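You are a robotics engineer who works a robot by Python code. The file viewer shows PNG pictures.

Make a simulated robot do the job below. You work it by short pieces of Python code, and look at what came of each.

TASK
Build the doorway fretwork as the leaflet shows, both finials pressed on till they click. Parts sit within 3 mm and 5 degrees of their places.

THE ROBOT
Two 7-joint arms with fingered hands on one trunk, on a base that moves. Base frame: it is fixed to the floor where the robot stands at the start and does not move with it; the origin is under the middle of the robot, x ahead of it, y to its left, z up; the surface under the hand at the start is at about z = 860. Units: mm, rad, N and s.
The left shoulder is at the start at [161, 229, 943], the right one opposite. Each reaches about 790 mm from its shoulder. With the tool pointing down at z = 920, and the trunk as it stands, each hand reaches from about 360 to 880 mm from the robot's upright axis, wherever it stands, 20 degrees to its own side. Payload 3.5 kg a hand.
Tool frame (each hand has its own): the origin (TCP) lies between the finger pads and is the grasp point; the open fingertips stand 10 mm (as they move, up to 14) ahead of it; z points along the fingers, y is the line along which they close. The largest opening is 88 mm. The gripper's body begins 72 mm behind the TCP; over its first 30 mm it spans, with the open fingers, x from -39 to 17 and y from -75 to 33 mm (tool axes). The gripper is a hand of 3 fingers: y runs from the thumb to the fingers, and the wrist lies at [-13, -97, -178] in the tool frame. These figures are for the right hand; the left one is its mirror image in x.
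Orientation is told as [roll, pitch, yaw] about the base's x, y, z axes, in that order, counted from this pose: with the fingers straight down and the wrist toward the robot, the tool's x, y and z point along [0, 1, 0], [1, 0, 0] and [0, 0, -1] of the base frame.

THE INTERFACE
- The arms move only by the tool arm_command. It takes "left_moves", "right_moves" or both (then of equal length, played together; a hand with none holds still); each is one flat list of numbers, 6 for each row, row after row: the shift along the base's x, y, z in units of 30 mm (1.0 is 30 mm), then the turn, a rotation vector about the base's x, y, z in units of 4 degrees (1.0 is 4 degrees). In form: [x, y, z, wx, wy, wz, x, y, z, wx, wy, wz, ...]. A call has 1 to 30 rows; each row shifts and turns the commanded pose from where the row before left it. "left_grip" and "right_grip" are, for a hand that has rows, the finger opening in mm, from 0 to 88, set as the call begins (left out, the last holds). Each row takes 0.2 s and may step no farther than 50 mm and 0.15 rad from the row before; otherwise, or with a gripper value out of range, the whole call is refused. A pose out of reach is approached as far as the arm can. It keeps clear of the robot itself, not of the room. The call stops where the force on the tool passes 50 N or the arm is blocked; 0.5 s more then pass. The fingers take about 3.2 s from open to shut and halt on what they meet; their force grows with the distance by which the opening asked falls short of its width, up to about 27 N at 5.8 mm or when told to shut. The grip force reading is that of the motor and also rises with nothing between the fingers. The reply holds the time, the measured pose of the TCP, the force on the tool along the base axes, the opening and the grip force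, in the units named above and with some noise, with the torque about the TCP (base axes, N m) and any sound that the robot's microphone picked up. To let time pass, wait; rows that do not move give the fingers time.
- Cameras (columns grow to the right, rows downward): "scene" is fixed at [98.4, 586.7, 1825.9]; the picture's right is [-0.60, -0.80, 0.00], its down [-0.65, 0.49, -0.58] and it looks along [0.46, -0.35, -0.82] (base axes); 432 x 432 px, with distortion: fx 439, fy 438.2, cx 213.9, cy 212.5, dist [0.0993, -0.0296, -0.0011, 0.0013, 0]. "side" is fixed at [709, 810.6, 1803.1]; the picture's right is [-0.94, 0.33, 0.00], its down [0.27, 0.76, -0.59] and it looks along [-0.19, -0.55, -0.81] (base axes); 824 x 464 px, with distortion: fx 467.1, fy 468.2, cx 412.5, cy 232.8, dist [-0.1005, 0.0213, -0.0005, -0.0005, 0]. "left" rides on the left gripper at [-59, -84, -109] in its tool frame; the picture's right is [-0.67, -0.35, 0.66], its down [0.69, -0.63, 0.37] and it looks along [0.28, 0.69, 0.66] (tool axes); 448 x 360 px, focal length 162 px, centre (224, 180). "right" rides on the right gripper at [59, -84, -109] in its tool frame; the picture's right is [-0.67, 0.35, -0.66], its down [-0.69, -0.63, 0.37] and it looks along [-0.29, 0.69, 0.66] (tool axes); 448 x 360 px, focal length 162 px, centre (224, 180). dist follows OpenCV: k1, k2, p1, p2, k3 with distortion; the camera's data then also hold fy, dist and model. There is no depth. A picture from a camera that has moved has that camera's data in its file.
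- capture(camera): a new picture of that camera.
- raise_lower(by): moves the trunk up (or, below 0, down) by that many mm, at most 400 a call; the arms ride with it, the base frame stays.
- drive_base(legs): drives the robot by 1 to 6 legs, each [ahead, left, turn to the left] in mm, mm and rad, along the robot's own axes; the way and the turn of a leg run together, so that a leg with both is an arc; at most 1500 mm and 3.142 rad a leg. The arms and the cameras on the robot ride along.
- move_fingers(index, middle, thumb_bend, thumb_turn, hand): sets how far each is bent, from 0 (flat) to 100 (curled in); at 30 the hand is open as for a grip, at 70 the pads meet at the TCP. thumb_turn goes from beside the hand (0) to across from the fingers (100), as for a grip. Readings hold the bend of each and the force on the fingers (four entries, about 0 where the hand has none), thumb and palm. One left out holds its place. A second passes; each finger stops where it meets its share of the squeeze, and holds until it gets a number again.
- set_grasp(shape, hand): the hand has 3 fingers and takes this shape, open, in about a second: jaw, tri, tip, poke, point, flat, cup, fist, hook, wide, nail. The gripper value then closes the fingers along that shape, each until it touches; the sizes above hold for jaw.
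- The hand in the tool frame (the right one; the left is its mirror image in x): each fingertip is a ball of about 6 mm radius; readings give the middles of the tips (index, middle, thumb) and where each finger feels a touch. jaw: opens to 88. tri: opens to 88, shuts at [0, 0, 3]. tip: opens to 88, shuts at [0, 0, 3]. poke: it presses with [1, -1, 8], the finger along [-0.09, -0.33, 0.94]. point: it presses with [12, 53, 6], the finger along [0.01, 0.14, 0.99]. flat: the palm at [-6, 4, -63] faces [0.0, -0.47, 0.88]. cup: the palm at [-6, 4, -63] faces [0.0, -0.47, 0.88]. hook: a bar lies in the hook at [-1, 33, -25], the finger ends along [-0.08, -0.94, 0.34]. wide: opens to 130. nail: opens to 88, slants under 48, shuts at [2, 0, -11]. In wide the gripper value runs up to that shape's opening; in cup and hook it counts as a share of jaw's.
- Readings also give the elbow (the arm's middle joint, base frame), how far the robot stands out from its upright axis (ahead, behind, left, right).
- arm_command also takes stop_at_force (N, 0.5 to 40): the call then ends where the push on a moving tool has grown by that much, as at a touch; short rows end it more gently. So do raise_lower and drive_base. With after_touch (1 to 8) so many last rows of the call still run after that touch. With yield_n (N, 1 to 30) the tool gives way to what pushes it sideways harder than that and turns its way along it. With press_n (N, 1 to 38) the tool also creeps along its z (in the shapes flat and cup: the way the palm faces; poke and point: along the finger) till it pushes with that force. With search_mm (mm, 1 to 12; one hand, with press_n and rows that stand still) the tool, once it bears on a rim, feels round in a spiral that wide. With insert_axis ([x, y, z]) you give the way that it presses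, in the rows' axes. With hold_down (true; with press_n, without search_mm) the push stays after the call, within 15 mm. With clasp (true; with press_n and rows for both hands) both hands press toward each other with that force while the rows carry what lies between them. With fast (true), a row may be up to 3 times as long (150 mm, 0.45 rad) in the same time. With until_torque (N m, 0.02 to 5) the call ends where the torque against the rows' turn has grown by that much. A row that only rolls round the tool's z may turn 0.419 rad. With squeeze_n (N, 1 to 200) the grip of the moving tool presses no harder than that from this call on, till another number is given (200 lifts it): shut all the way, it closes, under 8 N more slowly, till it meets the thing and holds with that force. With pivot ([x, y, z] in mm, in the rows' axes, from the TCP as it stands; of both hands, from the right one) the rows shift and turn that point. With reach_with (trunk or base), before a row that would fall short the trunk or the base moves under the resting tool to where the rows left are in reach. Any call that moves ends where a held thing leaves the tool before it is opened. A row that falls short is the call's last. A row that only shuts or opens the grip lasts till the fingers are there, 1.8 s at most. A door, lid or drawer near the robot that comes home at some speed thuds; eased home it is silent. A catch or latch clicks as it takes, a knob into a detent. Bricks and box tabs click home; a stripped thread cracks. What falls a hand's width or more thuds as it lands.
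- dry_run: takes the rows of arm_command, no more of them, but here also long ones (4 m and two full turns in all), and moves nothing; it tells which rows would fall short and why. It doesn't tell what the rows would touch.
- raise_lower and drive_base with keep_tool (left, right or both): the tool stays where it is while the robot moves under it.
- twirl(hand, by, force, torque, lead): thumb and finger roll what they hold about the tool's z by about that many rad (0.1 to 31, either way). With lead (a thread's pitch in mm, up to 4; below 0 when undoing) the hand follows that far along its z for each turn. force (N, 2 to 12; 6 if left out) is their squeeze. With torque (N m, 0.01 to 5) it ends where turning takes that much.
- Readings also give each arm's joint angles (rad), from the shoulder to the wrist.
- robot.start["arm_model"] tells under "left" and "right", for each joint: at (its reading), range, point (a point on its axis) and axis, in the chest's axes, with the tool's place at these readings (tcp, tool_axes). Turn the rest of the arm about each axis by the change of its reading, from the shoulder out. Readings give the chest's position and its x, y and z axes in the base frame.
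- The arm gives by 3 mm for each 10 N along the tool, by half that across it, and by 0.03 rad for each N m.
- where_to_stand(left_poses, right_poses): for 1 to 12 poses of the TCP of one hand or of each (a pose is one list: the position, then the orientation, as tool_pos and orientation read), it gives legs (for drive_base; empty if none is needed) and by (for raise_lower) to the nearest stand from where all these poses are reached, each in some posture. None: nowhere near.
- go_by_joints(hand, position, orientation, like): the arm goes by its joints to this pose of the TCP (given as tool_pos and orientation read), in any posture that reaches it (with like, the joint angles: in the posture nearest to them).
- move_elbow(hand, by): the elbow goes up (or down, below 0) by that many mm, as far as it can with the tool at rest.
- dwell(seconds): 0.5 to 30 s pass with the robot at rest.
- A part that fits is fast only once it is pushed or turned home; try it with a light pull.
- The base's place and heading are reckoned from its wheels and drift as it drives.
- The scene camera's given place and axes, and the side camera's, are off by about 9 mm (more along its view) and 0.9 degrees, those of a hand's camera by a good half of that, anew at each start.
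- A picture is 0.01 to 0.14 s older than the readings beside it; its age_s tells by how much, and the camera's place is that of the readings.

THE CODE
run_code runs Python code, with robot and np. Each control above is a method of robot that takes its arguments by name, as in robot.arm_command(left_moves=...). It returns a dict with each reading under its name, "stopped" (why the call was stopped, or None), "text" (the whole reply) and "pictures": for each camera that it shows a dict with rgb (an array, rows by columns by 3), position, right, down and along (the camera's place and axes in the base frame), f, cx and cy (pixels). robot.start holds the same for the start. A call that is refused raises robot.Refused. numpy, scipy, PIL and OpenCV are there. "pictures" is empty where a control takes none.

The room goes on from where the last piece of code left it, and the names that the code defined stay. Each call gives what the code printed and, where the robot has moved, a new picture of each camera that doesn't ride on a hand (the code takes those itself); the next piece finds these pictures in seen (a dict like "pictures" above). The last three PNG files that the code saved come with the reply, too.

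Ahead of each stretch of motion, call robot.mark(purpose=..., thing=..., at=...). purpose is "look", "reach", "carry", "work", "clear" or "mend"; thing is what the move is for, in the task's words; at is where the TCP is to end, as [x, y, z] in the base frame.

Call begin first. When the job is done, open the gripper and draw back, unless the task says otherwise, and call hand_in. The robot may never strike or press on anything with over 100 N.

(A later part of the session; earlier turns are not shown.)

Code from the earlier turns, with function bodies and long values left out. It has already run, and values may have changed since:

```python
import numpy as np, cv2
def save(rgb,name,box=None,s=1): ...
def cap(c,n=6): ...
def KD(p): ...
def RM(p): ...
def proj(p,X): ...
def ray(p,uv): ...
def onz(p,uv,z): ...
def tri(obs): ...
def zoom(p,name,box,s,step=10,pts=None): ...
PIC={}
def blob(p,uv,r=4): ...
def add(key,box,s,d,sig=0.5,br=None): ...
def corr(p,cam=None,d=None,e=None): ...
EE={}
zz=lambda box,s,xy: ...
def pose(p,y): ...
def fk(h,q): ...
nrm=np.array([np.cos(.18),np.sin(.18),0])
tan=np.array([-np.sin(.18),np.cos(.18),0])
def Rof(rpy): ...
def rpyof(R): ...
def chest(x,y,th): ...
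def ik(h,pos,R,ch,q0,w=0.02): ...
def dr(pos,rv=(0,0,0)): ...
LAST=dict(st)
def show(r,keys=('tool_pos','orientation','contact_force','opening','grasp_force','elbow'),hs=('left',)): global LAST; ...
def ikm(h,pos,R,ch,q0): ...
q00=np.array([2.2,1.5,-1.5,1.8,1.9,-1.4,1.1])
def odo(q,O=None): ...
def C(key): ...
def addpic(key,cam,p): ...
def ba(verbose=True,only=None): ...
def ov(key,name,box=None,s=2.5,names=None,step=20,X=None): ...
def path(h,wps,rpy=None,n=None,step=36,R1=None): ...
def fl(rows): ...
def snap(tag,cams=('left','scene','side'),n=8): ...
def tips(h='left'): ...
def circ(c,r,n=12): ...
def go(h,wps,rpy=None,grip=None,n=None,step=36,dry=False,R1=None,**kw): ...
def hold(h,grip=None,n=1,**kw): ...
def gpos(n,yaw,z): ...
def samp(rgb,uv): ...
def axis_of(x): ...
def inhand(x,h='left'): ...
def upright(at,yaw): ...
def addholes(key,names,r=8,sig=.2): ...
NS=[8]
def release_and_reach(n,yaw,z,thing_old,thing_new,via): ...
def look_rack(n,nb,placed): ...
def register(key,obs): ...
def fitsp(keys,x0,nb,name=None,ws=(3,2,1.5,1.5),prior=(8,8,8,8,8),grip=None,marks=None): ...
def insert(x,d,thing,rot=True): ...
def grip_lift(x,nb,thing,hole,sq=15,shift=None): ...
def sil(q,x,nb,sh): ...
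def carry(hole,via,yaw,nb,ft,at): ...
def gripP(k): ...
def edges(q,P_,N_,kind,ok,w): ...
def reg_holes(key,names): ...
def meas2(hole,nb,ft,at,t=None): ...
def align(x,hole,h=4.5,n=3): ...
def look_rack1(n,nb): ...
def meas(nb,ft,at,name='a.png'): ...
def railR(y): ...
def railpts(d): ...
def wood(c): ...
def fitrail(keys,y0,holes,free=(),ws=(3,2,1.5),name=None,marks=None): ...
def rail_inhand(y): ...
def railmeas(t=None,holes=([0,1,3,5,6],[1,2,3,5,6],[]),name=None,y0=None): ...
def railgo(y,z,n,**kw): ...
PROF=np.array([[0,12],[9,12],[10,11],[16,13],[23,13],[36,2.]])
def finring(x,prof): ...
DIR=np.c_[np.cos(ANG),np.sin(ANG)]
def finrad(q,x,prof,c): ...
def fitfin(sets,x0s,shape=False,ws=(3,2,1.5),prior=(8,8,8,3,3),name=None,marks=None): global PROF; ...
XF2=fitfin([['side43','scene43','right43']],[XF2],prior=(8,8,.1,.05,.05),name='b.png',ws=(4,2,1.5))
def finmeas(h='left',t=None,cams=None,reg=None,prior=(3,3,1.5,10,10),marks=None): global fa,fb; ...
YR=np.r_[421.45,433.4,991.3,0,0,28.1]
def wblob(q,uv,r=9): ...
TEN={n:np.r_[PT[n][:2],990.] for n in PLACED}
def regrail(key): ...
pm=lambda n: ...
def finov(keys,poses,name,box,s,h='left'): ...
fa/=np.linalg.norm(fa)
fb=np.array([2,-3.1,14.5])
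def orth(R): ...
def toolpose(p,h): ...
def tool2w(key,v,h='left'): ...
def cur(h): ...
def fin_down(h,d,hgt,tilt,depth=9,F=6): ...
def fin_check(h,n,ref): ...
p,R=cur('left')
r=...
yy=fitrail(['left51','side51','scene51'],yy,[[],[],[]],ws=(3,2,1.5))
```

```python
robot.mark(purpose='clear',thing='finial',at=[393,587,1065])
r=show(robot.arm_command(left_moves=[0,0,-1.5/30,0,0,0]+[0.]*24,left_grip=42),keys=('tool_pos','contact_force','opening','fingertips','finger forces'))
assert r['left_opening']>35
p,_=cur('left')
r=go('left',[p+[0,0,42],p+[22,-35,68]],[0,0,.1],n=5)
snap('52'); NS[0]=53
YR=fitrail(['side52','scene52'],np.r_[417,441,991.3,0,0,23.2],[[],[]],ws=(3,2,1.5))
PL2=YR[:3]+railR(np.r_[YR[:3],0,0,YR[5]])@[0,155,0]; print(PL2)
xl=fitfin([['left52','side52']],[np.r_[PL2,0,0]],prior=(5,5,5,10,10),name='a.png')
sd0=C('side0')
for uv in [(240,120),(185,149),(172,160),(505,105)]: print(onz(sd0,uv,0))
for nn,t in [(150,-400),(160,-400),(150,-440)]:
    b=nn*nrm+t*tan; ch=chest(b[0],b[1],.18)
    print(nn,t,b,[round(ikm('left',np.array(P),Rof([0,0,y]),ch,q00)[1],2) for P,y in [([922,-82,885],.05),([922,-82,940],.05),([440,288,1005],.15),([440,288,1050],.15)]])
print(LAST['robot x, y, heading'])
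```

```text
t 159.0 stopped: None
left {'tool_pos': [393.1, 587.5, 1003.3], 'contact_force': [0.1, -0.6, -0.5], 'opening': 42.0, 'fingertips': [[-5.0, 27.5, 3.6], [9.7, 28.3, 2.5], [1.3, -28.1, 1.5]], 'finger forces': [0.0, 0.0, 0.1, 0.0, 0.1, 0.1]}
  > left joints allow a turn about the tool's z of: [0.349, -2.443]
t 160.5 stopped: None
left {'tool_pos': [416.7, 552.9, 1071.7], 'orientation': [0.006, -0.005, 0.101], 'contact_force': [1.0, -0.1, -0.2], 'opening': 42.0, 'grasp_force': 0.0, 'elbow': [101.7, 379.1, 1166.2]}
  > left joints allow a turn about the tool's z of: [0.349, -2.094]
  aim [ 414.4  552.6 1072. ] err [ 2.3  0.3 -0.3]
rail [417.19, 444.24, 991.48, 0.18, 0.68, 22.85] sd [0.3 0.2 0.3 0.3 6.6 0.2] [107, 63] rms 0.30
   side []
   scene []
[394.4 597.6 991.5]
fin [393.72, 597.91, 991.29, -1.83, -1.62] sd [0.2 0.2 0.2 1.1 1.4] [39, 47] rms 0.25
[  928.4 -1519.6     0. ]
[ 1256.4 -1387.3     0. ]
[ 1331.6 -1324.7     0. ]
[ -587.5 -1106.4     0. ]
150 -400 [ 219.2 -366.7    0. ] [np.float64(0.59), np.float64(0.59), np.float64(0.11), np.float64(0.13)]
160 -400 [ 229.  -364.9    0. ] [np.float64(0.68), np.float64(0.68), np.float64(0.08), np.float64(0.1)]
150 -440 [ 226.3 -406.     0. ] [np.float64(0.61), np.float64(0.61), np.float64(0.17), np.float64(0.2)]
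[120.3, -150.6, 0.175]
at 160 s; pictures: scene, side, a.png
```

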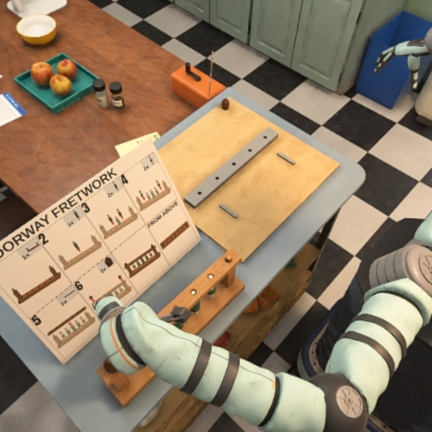

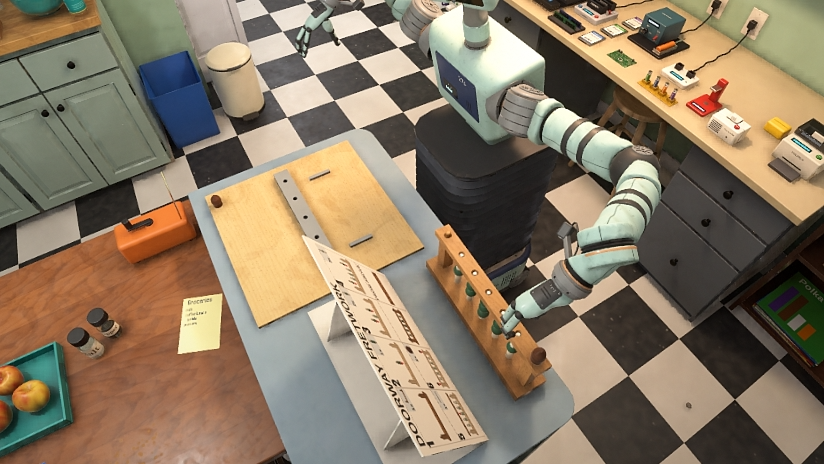

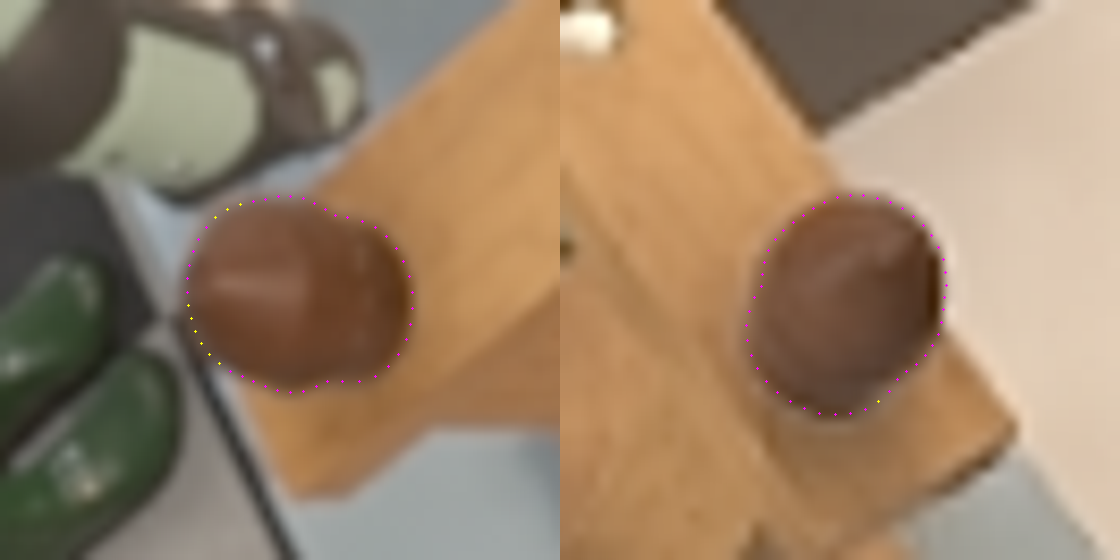

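```python
robot.mark(purpose='reach',thing='second finial',at=[922,-83,885])
r=show(robot.drive_base(legs=[[54,-280,0]]),hs=('left','right')); print(r['robot x, y, heading'])
# parts as they now stand
Rn=railR(np.r_[YR[:3],0,0,YR[5]]); YR=np.r_[417.0,444.3,991.3,0,0,22.95]
for n,s in zip(['H1','H2','H3','H4','H5'],(100,50,0,-50,-100)): TEN[n]=YR[:3]+railR(YR)@[0,s,-1.3]
PIN={'L':YR[:3]+railR(YR)@[0,155,9.8],'R':YR[:3]+railR(YR)@[0,-155,9.8]}; print(PIN)
yawF=.05; g=np.r_[XF2[:2],885]-Rof([0,0,yawF])@np.array([1.3,-1.5,0])
go('left',[[720,90,1030],[g[0]-20,g[1]+12,960],[g[0],g[1],928]],[0,0,yawF],step=42,dry=True)
```

```text
t 163.0 stopped: None
left {'tool_pos': [518.9, 290.4, 1072.2], 'orientation': [0.004, -0.005, 0.099], 'contact_force': [-0.6, 0.8, 0.4], 'opening': 42.0, 'grasp_force': 0.0, 'elbow': [204.3, 121.1, 1164.6]}
right {'tool_pos': [656.5, -592.0, 1092.7], 'orientation': [-0.002, 0.003, 0.178], 'contact_force': [-0.1, 0.1, -0.5], 'opening': 87.4, 'grasp_force': 0.0, 'elbow': [459.3, -884.3, 1210.5]}
[216.6, -412.1, 0.174]
{'L': array([ 394.1,  597.6, 1001.1]), 'R': array([ 439.9,  291. , 1001.1])}
DRY 16 every row is in reach
left fingertips at the last pose, as now bent (base frame): [[950.0, -86.0, 924.0], [949.0, -71.0, 925.0], [895.0, -84.0, 926.0]]
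at 163 s; pictures: scene, side
```

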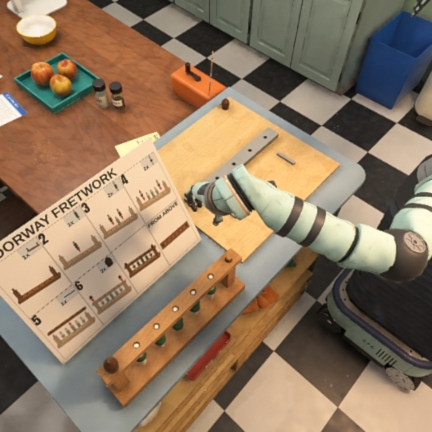

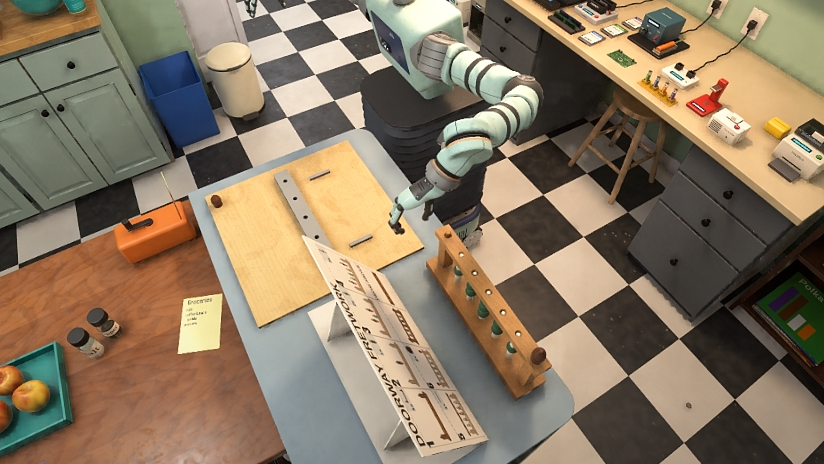

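```python
snap('53'); NS[0]=54
yy=fitrail(['side53','scene53'],YR,[[],[]],ws=(2,1.5))
for n in TEN:
    print(n,tri([(C(k),wblob(C(k),proj(C(k),TEN[n])[0],4)) for k in('side53','scene53')])[0]-TEN[n])
RS=np.array([4,4,4,4,4,4.]); regrail('left53')
print('true - odometry at TCP',tool2w('left53',[0,0,0])-cur('left')[0])
sc0=C('scene0')
print(tri([(sd0,np.array([163,172])),(sc0,np.array([212,52]))]),tri([(sd0,np.array([180,217])),(sc0,np.array([209,95]))]))
ov('left53','a.png',X=np.r_[pm('R'),list(TEN.values()),[XF2[:3]]])
```

```text
rail [417.27, 444.08, 991.21, 0.24, 1.79, 22.75] sd [0.3 0.2 0.2 0.3 6.1 0.1] [120, 97] rms 0.28
   side []
   scene []
H3 [ 0.4 -0.2 -0.8]
H2 [ 0.2 -0.5 -0.7]
H4 [ 0.2 -0.1 -0.8]
H1 [ 0.4 -0.5 -2.1]
H5 [-0.  -1.  -2.2]
reg [ 1.2 -1.4  1.9 -1.2 -0.7 -0.4] 1 63 rms 0.49
true - odometry at TCP [ 1.8 -0.8 -1.5]
(array([1004.9,  -93.6, 1011.1]), [array([-0.3, -0.4]), array([-0.1,  0.4])]) (array([1030.4, -101.7,  834.9]), [array([0.5, 0.8]), array([ 0.3, -0.7])])
at 163 s; pictures: a.png
```

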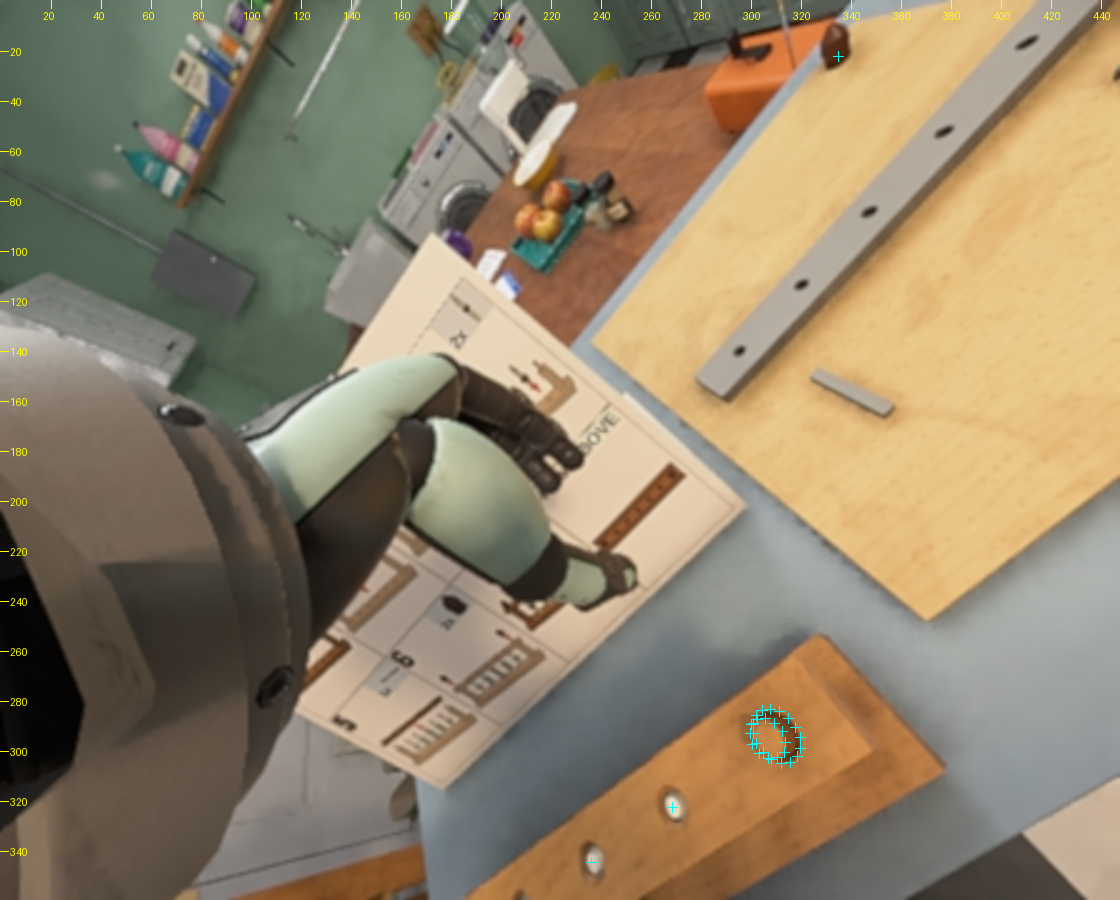

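```python
r=go('left',[[720,90,1030],[g[0]-22,g[1]+12,960],[g[0]-1.5,g[1]+.5,926]],[0,0,yawF],step=42)
snap('54'); NS[0]=55
x2=fitfin([['left54']],[np.r_[XF2[:2],868.3,0,0]],prior=(8,8,.7,.05,.05),name='a.png',marks=tips(),ws=(4,2,1.5))
fitfin([['side54']],[np.r_[XF2[:2],868.3,0,0]],prior=(8,8,.1,.05,.05),name='b.png',marks=tips(),ws=(2,1.5))
print(cur('left')[0])
```

```text
t 167.4 stopped: None
left {'tool_pos': [921.3, -82.3, 926.5], 'orientation': [0.001, 0.002, 0.049], 'contact_force': [-0.1, -0.1, 0.5], 'opening': 42.0, 'grasp_force': 0.0, 'elbow': [539.9, -28.8, 1142.6]}
  > left joints allow a turn about the tool's z of: [0.524, -0.873]
  aim [921.6 -82.3 926. ] err [-0.3  0.   0.5]
fin [919.99, -81.49, 868.89, 0.0, -0.0] sd [0.3 0.2 0.6 0.1 0. ] [38] rms 0.20
fin [921.71, -82.08, 868.3, 0.0, -0.0] sd [0.2 0.3 0.1 0.  0.1] [48] rms 0.13
[921.6 -80.7 927.1]
at 167 s; pictures: scene, side, a.png, b.png
```

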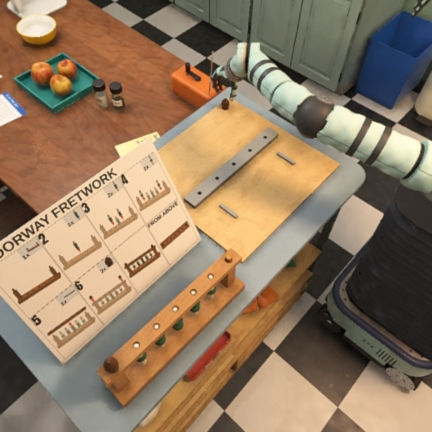

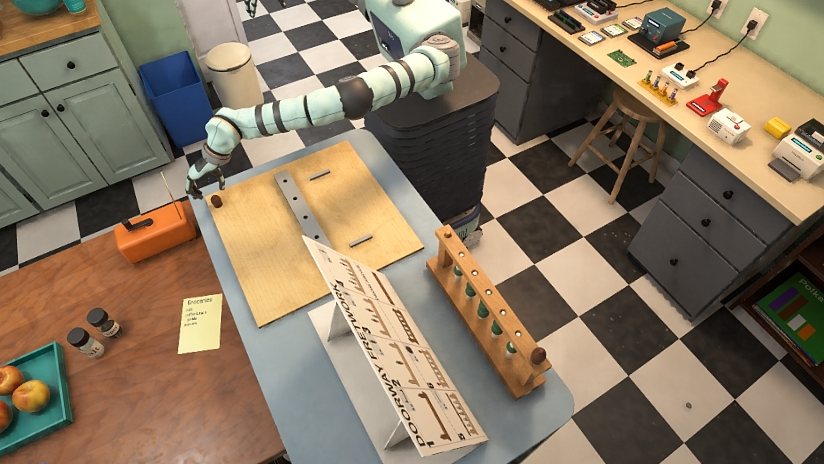

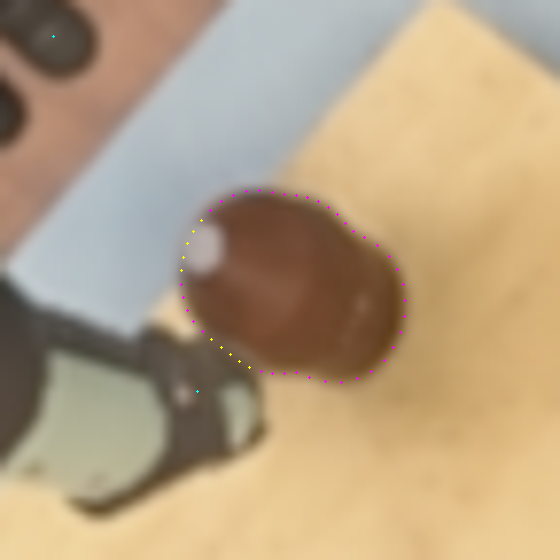

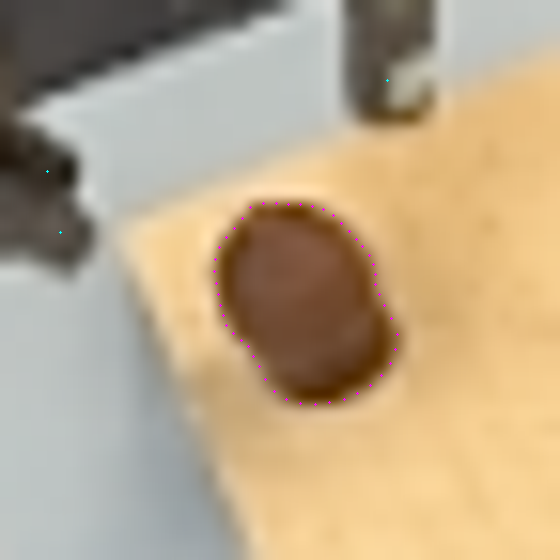

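```python
g=np.r_[x2[:2],884]-Rof([0,0,yawF])@np.array([1.0,-1.5,0])
r=go('left',[g],[0,0,yawF],grip=36,n=4); print(r['left_finger forces'],r['left_fingertips'])
snap('55'); NS[0]=56
x2=fitfin([['left55']],[x2],prior=(8,8,.5,.05,.05),name='a.png',marks=tips(),ws=(3,2,1.5))
p,R=cur('left'); print(p,R.T@(x2[:3]-p))
```

```text
t 168.6 stopped: None
left {'tool_pos': [922.1, -82.3, 883.3], 'orientation': [-0.003, -0.003, 0.048], 'contact_force': [-0.4, 0.2, 0.1], 'opening': 35.2, 'grasp_force': 0.1, 'elbow': [544.2, -27.0, 1124.7]}
  > left joints allow a turn about the tool's z of: [0.524, -1.047]
  aim [921.5 -82.4 884. ] err [ 0.6  0.1 -0.7]
[0.1, 0.2, 0.0, 0.0, 0.1, 0.1] [[-4.4, 22.2, 3.7], [8.7, 23.9, 2.7], [0.0, -23.2, 2.6]]
fin [919.45, -81.23, 868.75, 0.0, -0.0] sd [0.4 0.2 0.5 0.  0. ] [15] rms 0.20
[921.4 -81.7 882.1] [ 0.6 -1.9 13.4]
at 169 s; pictures: scene, side, a.png
```

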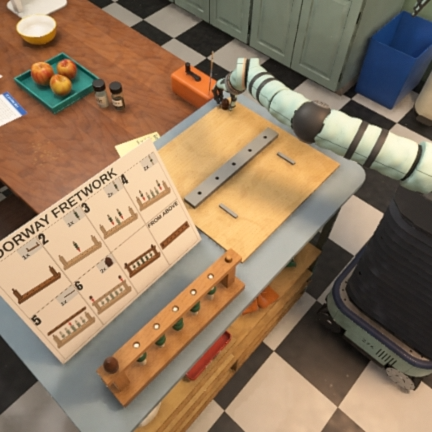

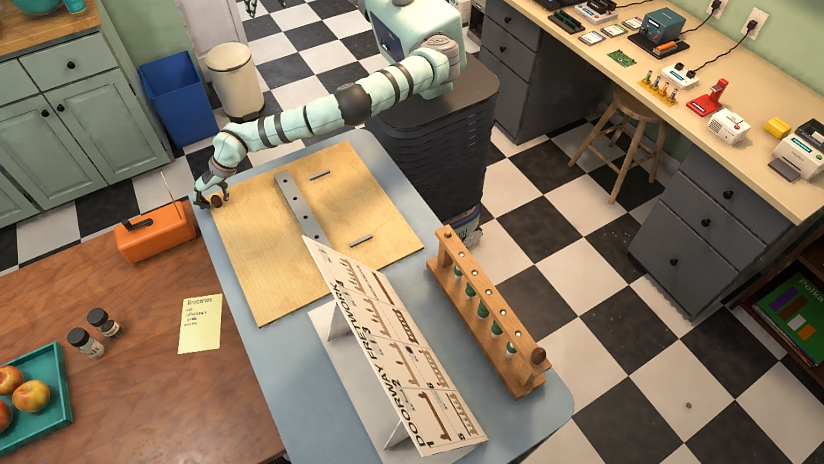

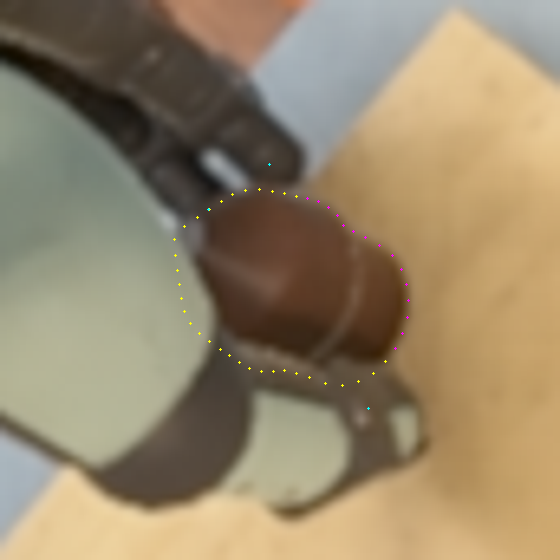

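```python
r=show(robot.arm_command(left_moves=fl(np.array([-.3,-.3,.7])/30)+[0.]*(3+6*5),left_grip=12,squeeze_n=16),keys=('tool_pos','contact_force','opening','grasp_force','fingertips','finger forces','touch'))
ff=r['left_finger forces']; assert ff[0]>2 and ff[1]>2 and ff[4]>6
p,R=cur('left'); fb=R.T@(x2[:3]-p); fa=np.array([0,0,-1.]); print(fb)
robot.mark(purpose='carry',thing='second finial',at=fl(PIN['R']+[0,0,5]))
r=go('left',[p+[-1,1,20],p+[-28,20,55]],n=4); print(r['left_finger forces'],r['left_fingertips'])
snap('56'); NS[0]=57
def shiftEE(key,d):
    EE[key]=np.r_[orth(RM(PIC[key]))@np.array(d),0,0,0]
shiftEE('left56',XF2[:3]-x2[:3])
xf=finmeas(t='56')
finov(['left55','left56'],[(fb,fa)]*2,'b.png',(205,175,265,230),12)
```

```text
t 171.1 stopped: None
left {'tool_pos': [922.5, -83.2, 882.3], 'contact_force': [-0.7, -0.1, 0.5], 'opening': 17.4, 'grasp_force': 15.1, 'fingertips': [[-5.5, 14.1, 2.3], [10.4, 14.7, 2.8], [-0.1, -14.5, 2.1]], 'finger forces': [9.3, 3.0, 0.1, 0.1, 12.6, 0.0], 'touch': [[-4.9, 11.5, 2.8], [7.3, 9.7, 1.2], [0.0, -10.8, 1.5]]}
  > left joints allow a turn about the tool's z of: [0.524, -1.047]
[ 1.7 -1.7 13.9]
t 172.4 stopped: None
left {'tool_pos': [893.0, -63.2, 938.3], 'orientation': [-0.005, -0.004, 0.048], 'contact_force': [-0.1, 0.1, -0.2], 'opening': 17.1, 'grasp_force': 16.3, 'elbow': [512.9, 2.6, 1170.7]}
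  > left joints allow a turn about the tool's z of: [0.873, -1.222]
  aim [893.2 -62.8 937.7] err [-0.2 -0.4  0.6]
[10.1, 3.0, 0.0, 0.1, 13.1, 0.1] [[-5.9, 14.9, 2.8], [9.4, 13.2, 2.9], [-0.1, -14.5, 2.1]]
fin [894.16, -63.23, 924.42, 2.96, -6.46] sd [0.3 0.2 0.2 2.3 1.2] [12, 24, 21] rms 0.24
in hand [ 1.  -0.9 12.6] [ -6.9   3.  -99.7] tag 56
at 172 s; pictures: scene, side, a.png, b.png
```

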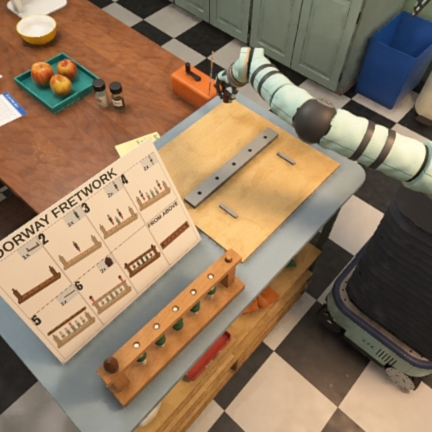

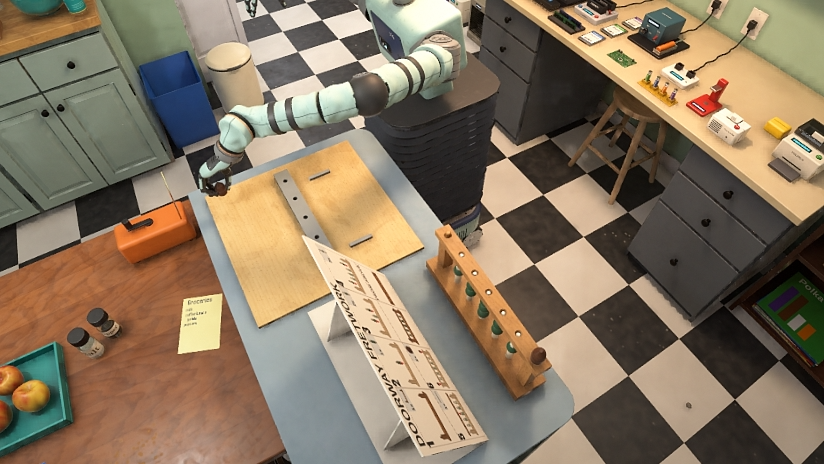

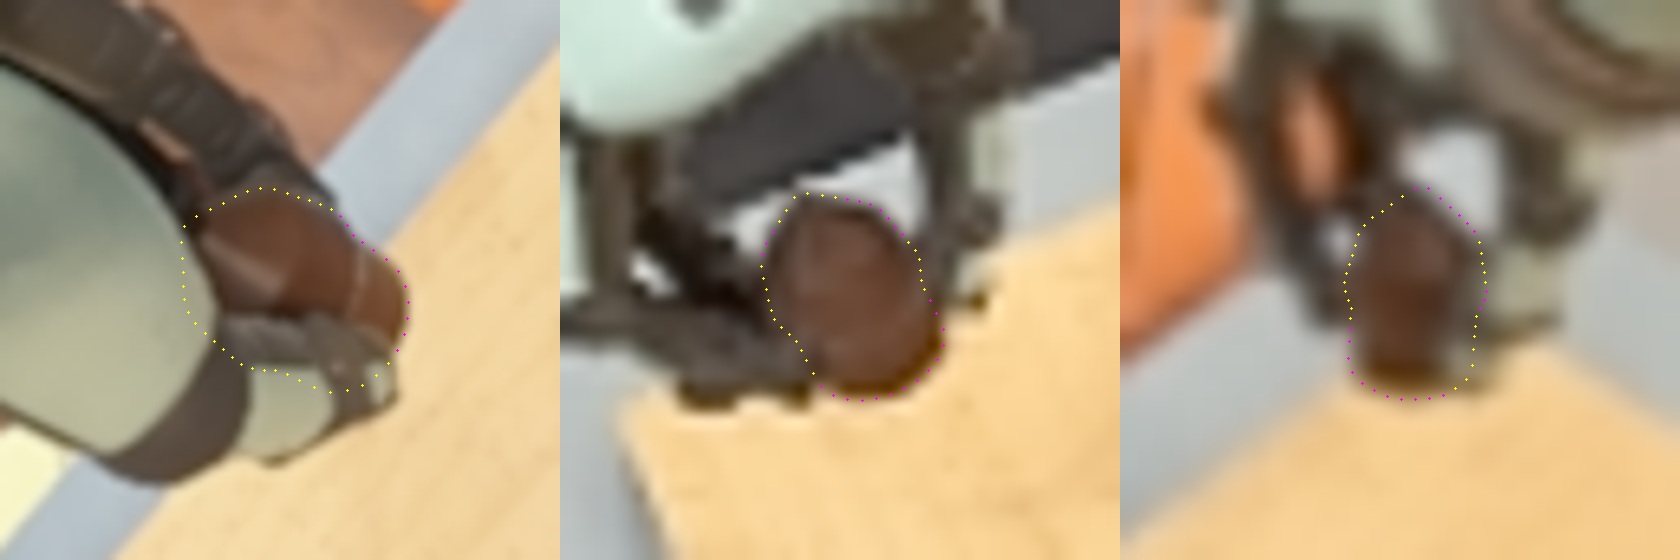

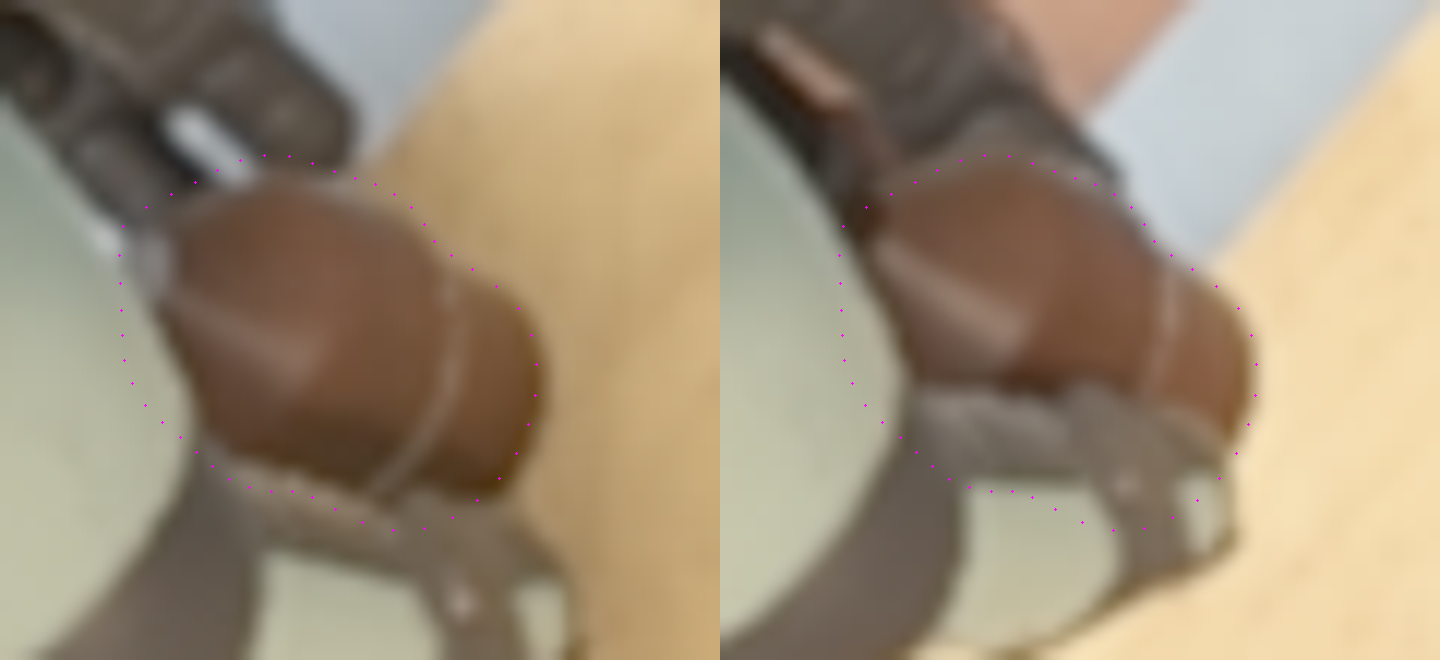

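```python
fa=np.array([-.055,.025,-1]); fa/=np.linalg.norm(fa)
R1=upright(fa,.15); tg=PIN['R']+[0,0,9]-R1@fb-[1.5,-.6,-1]
r=go('left',[[690,85,1020],tg+[35,-30,20],tg],R1=R1,step=42); print(r['left_finger forces'],r['left_fingertips'],r['left_joint angles'])
RS=np.array([2,2,2,2,2,2.])
fin_check('left','R','left56'); t=str(NS[0]-1)
print('tilt',(tool2w('left'+t,fb+fa)-tool2w('left'+t,fb))*100, 'true-odo',tool2w('left'+t,[0,0,0])-cur('left')[0])
ov('left'+t,'a.png',(130,160,310,340),6,X=np.r_[pm('R'),list(TEN.values())],step=10)
b=tool2w('left'+t,fb); xx=np.r_[b,0,0]; q=C('side'+t); c=proj(q,b+[0,0,15])[0]; uv=c+DIR*finrad(q,xx,PROF,c)[:,None]
zoom(q,'c.png',(int(c[0])-22,int(c[1])-22,int(c[0])+22,int(c[1])+22),20,10,pts=uv[::2])
```

```text
t 176.9 stopped: None
left {'tool_pos': [438.8, 290.3, 1023.0], 'orientation': [-0.056, -0.026, 0.146], 'contact_force': [0.7, -0.1, 0.6], 'opening': 17.4, 'grasp_force': 16.1, 'elbow': [135.0, 103.4, 1126.3]}
  > left joints allow a turn about the tool's z of: [0.698, -2.269]
  aim [ 439.   291.4 1023.8] err [-0.2 -1.1 -0.8]
[11.5, 3.8, 0.1, 0.0, 13.4, 0.0] [[-4.5, 14.4, 2.7], [8.8, 13.1, 2.4], [-2.1, -14.0, 1.6]] [2.236, 2.372, -1.831, 1.445, 2.417, -1.506, -0.082]
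reg [-0.9 -2.   1.3 -2.2 -0.8 -2.8] 5 162 rms 0.85
pin - base [-0.9 -0.9 -9. ] tag 57
tilt [  0.   0. 100.] true-odo [2.3 0.2 0.4]
at 177 s; pictures: scene, side, b.png, a.png, c.png
```

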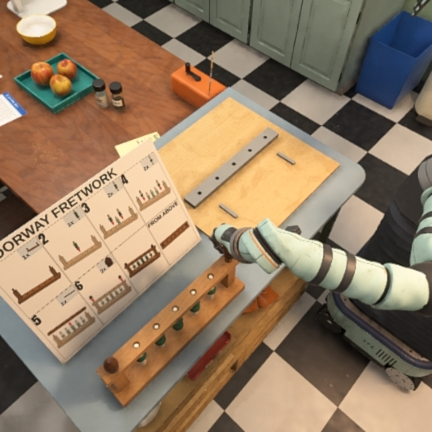

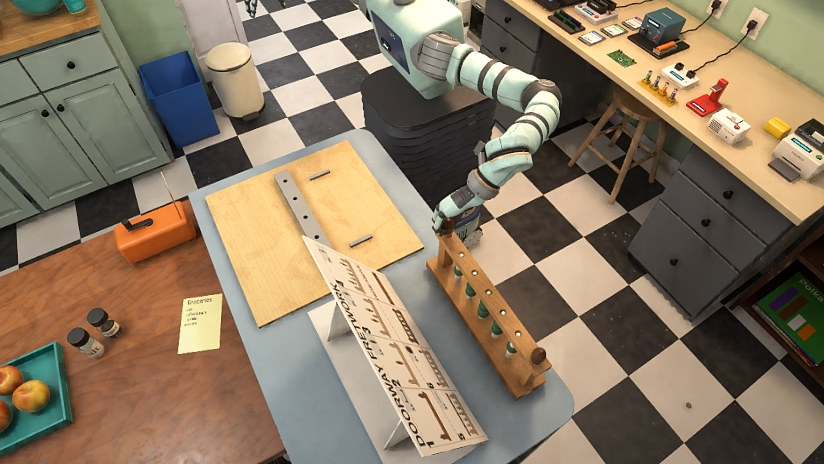

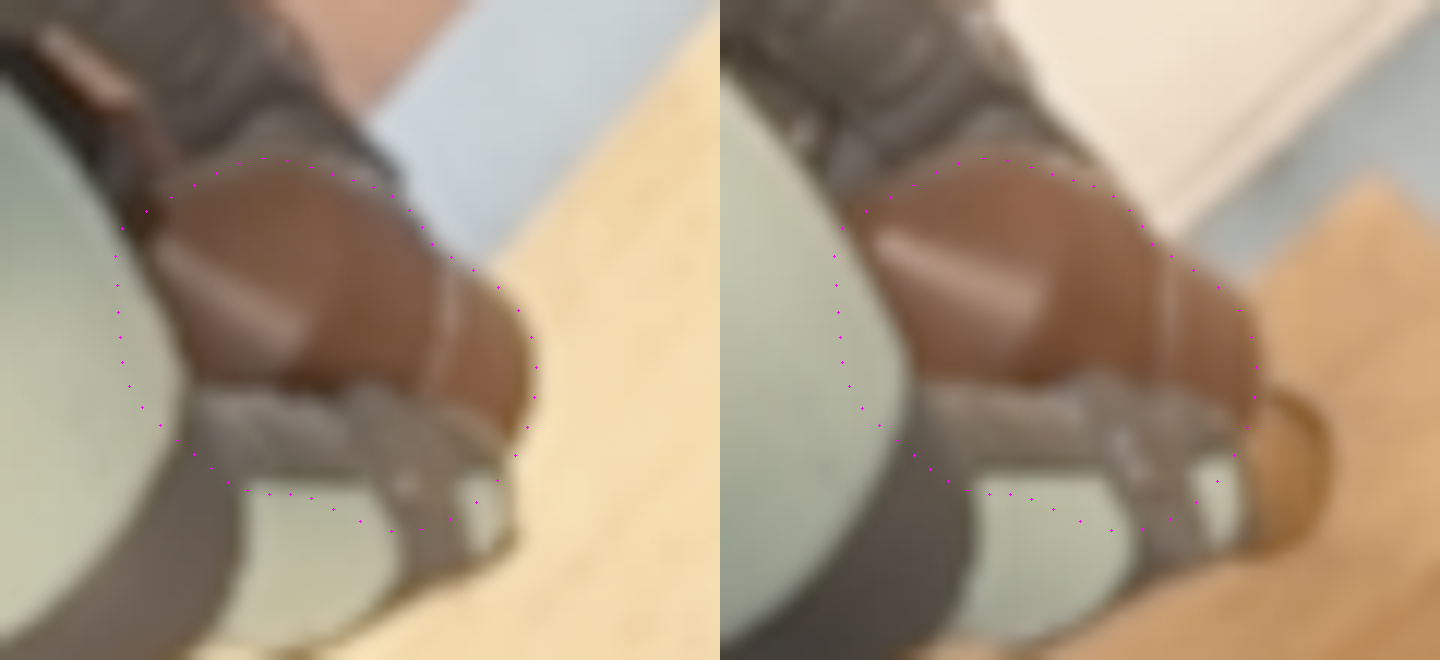

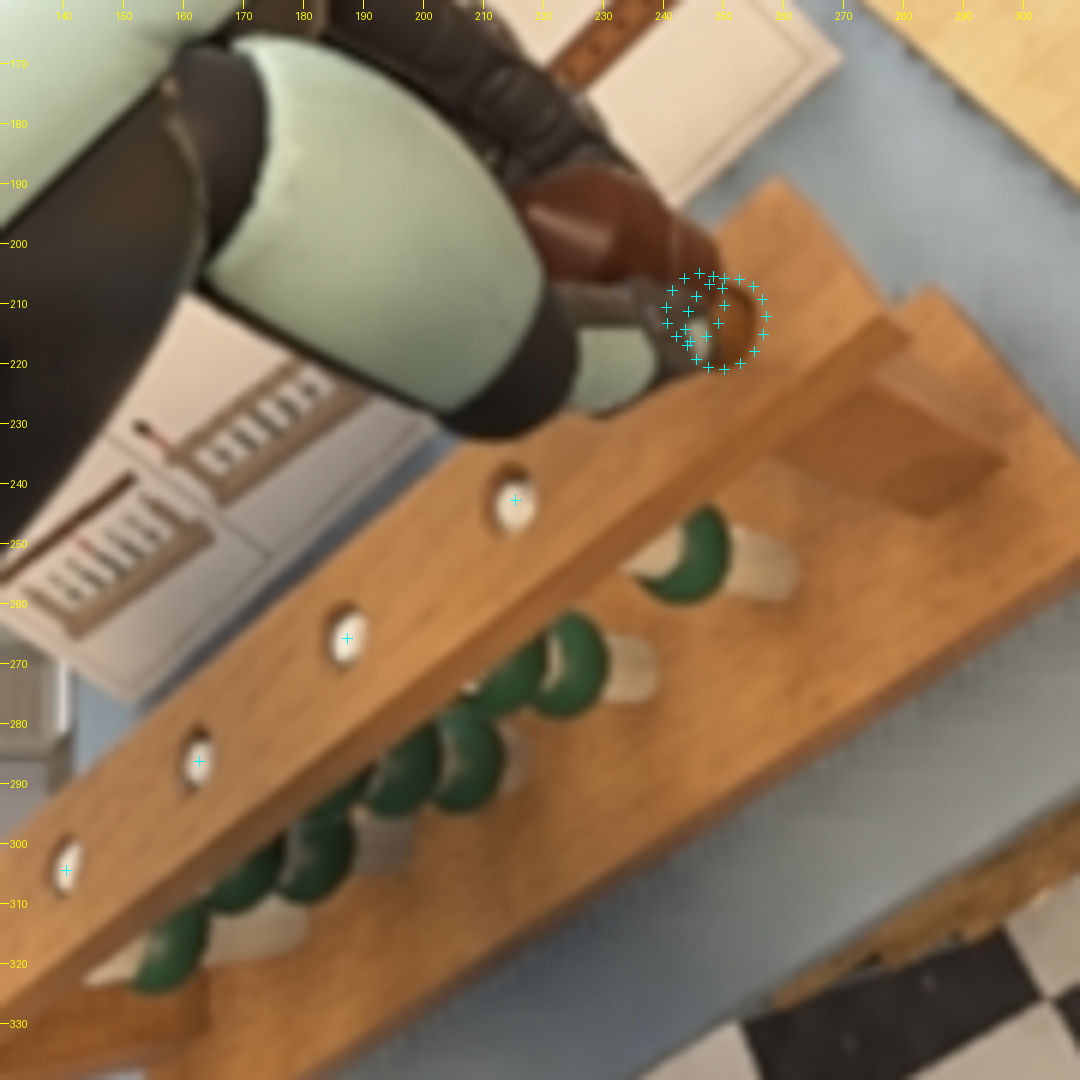

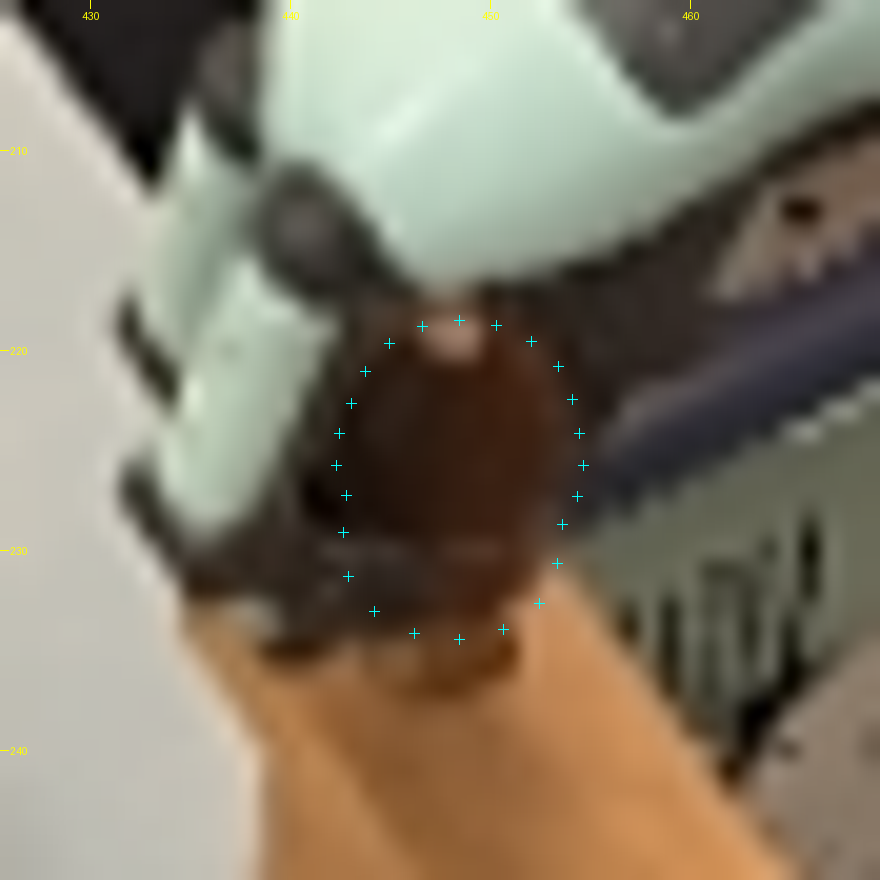

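```python
fin_down('left',(-1.5,-.2),9.2,(0.01,0))
fin_check('left','R','left57')
```

```text
t 179.1 stopped: None
left {'tool_pos': [436.9, 289.7, 1006.3], 'contact_force': [2.2, 1.5, 1.3], 'opening': 17.2, 'grasp_force': 16.2, 'fingertips': [[-4.5, 14.4, 2.7], [9.8, 14.4, 2.9], [0.7, -13.8, 2.7]], 'finger forces': [11.4, 4.7, 0.0, 0.0, 12.8, 0.0]}
  > left joints allow a turn about the tool's z of: [0.698, -2.269]
sank 16.579439293819632 to touch 9.2 xy err [ 0.6 -1.1]
reg [-0.7 -1.5 -0.4 -0.5 -0.5 -0.3] 5 150 rms 0.63
pin - base [1.5 1.  6.7] tag 58
at 179 s; pictures: scene, side, b.png
```

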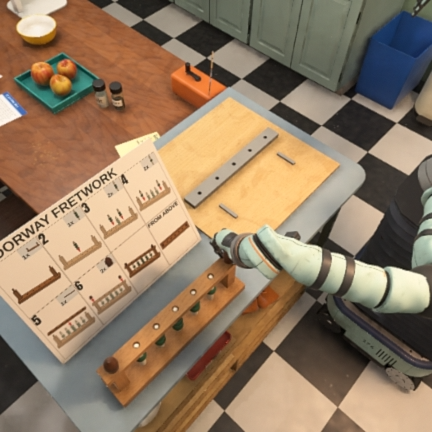

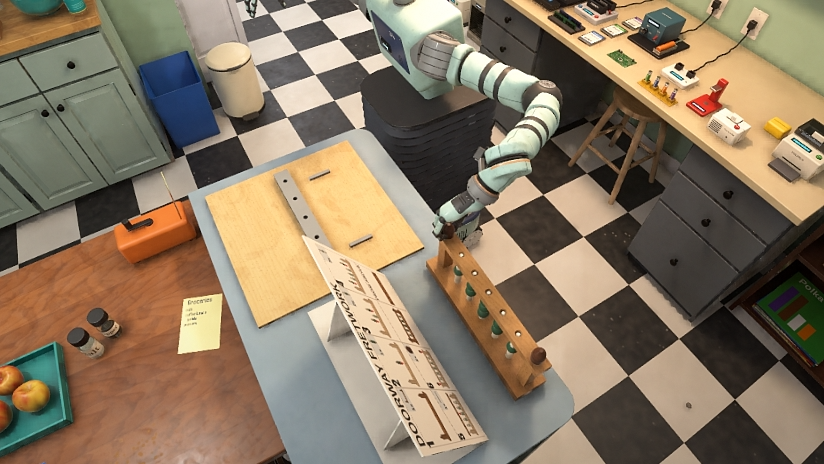

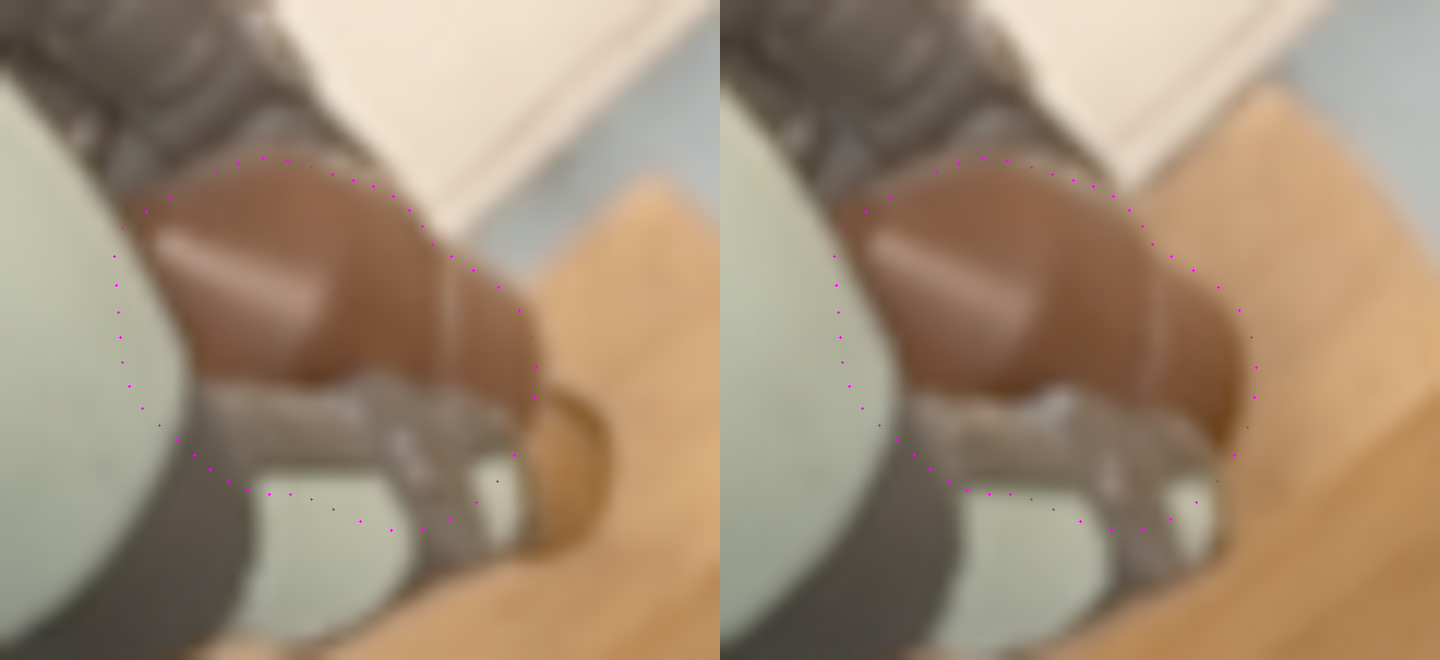

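```python
r=show(robot.arm_command(left_moves=[.6/30,.9/30,0,0,0,0]+[0.]*30,press_n=14,insert_axis=[0,0,-1]),keys=('tool_pos','contact_force','mean force','opening','fingertips','finger forces','touch'))
fin_check('left','R','left58')
```

```text
t 180.4 stopped: None
left {'tool_pos': [438.1, 290.3, 1004.1], 'contact_force': [1.0, 3.5, 13.7], 'mean force': [1.08, 2.16, 10.67], 'opening': 17.7, 'fingertips': [[-4.5, 14.4, 2.7], [9.8, 14.4, 2.9], [0.7, -13.8, 2.7]], 'finger forces': [12.9, 5.0, 0.1, 0.1, 15.0, 0.0], 'touch': [[-4.4, 11.8, 2.3], [7.3, 11.5, 2.4], [0.3, -11.3, 1.9]]}
  > left joints allow a turn about the tool's z of: [0.698, -2.269]
  > heard: snap
reg [ 0.9 -2.5  0.3 -0.5  0.3 -1.6] 5 145 rms 0.70
pin - base [1.1 1.  9.6] tag 59
at 180 s; pictures: scene, side, b.png
```

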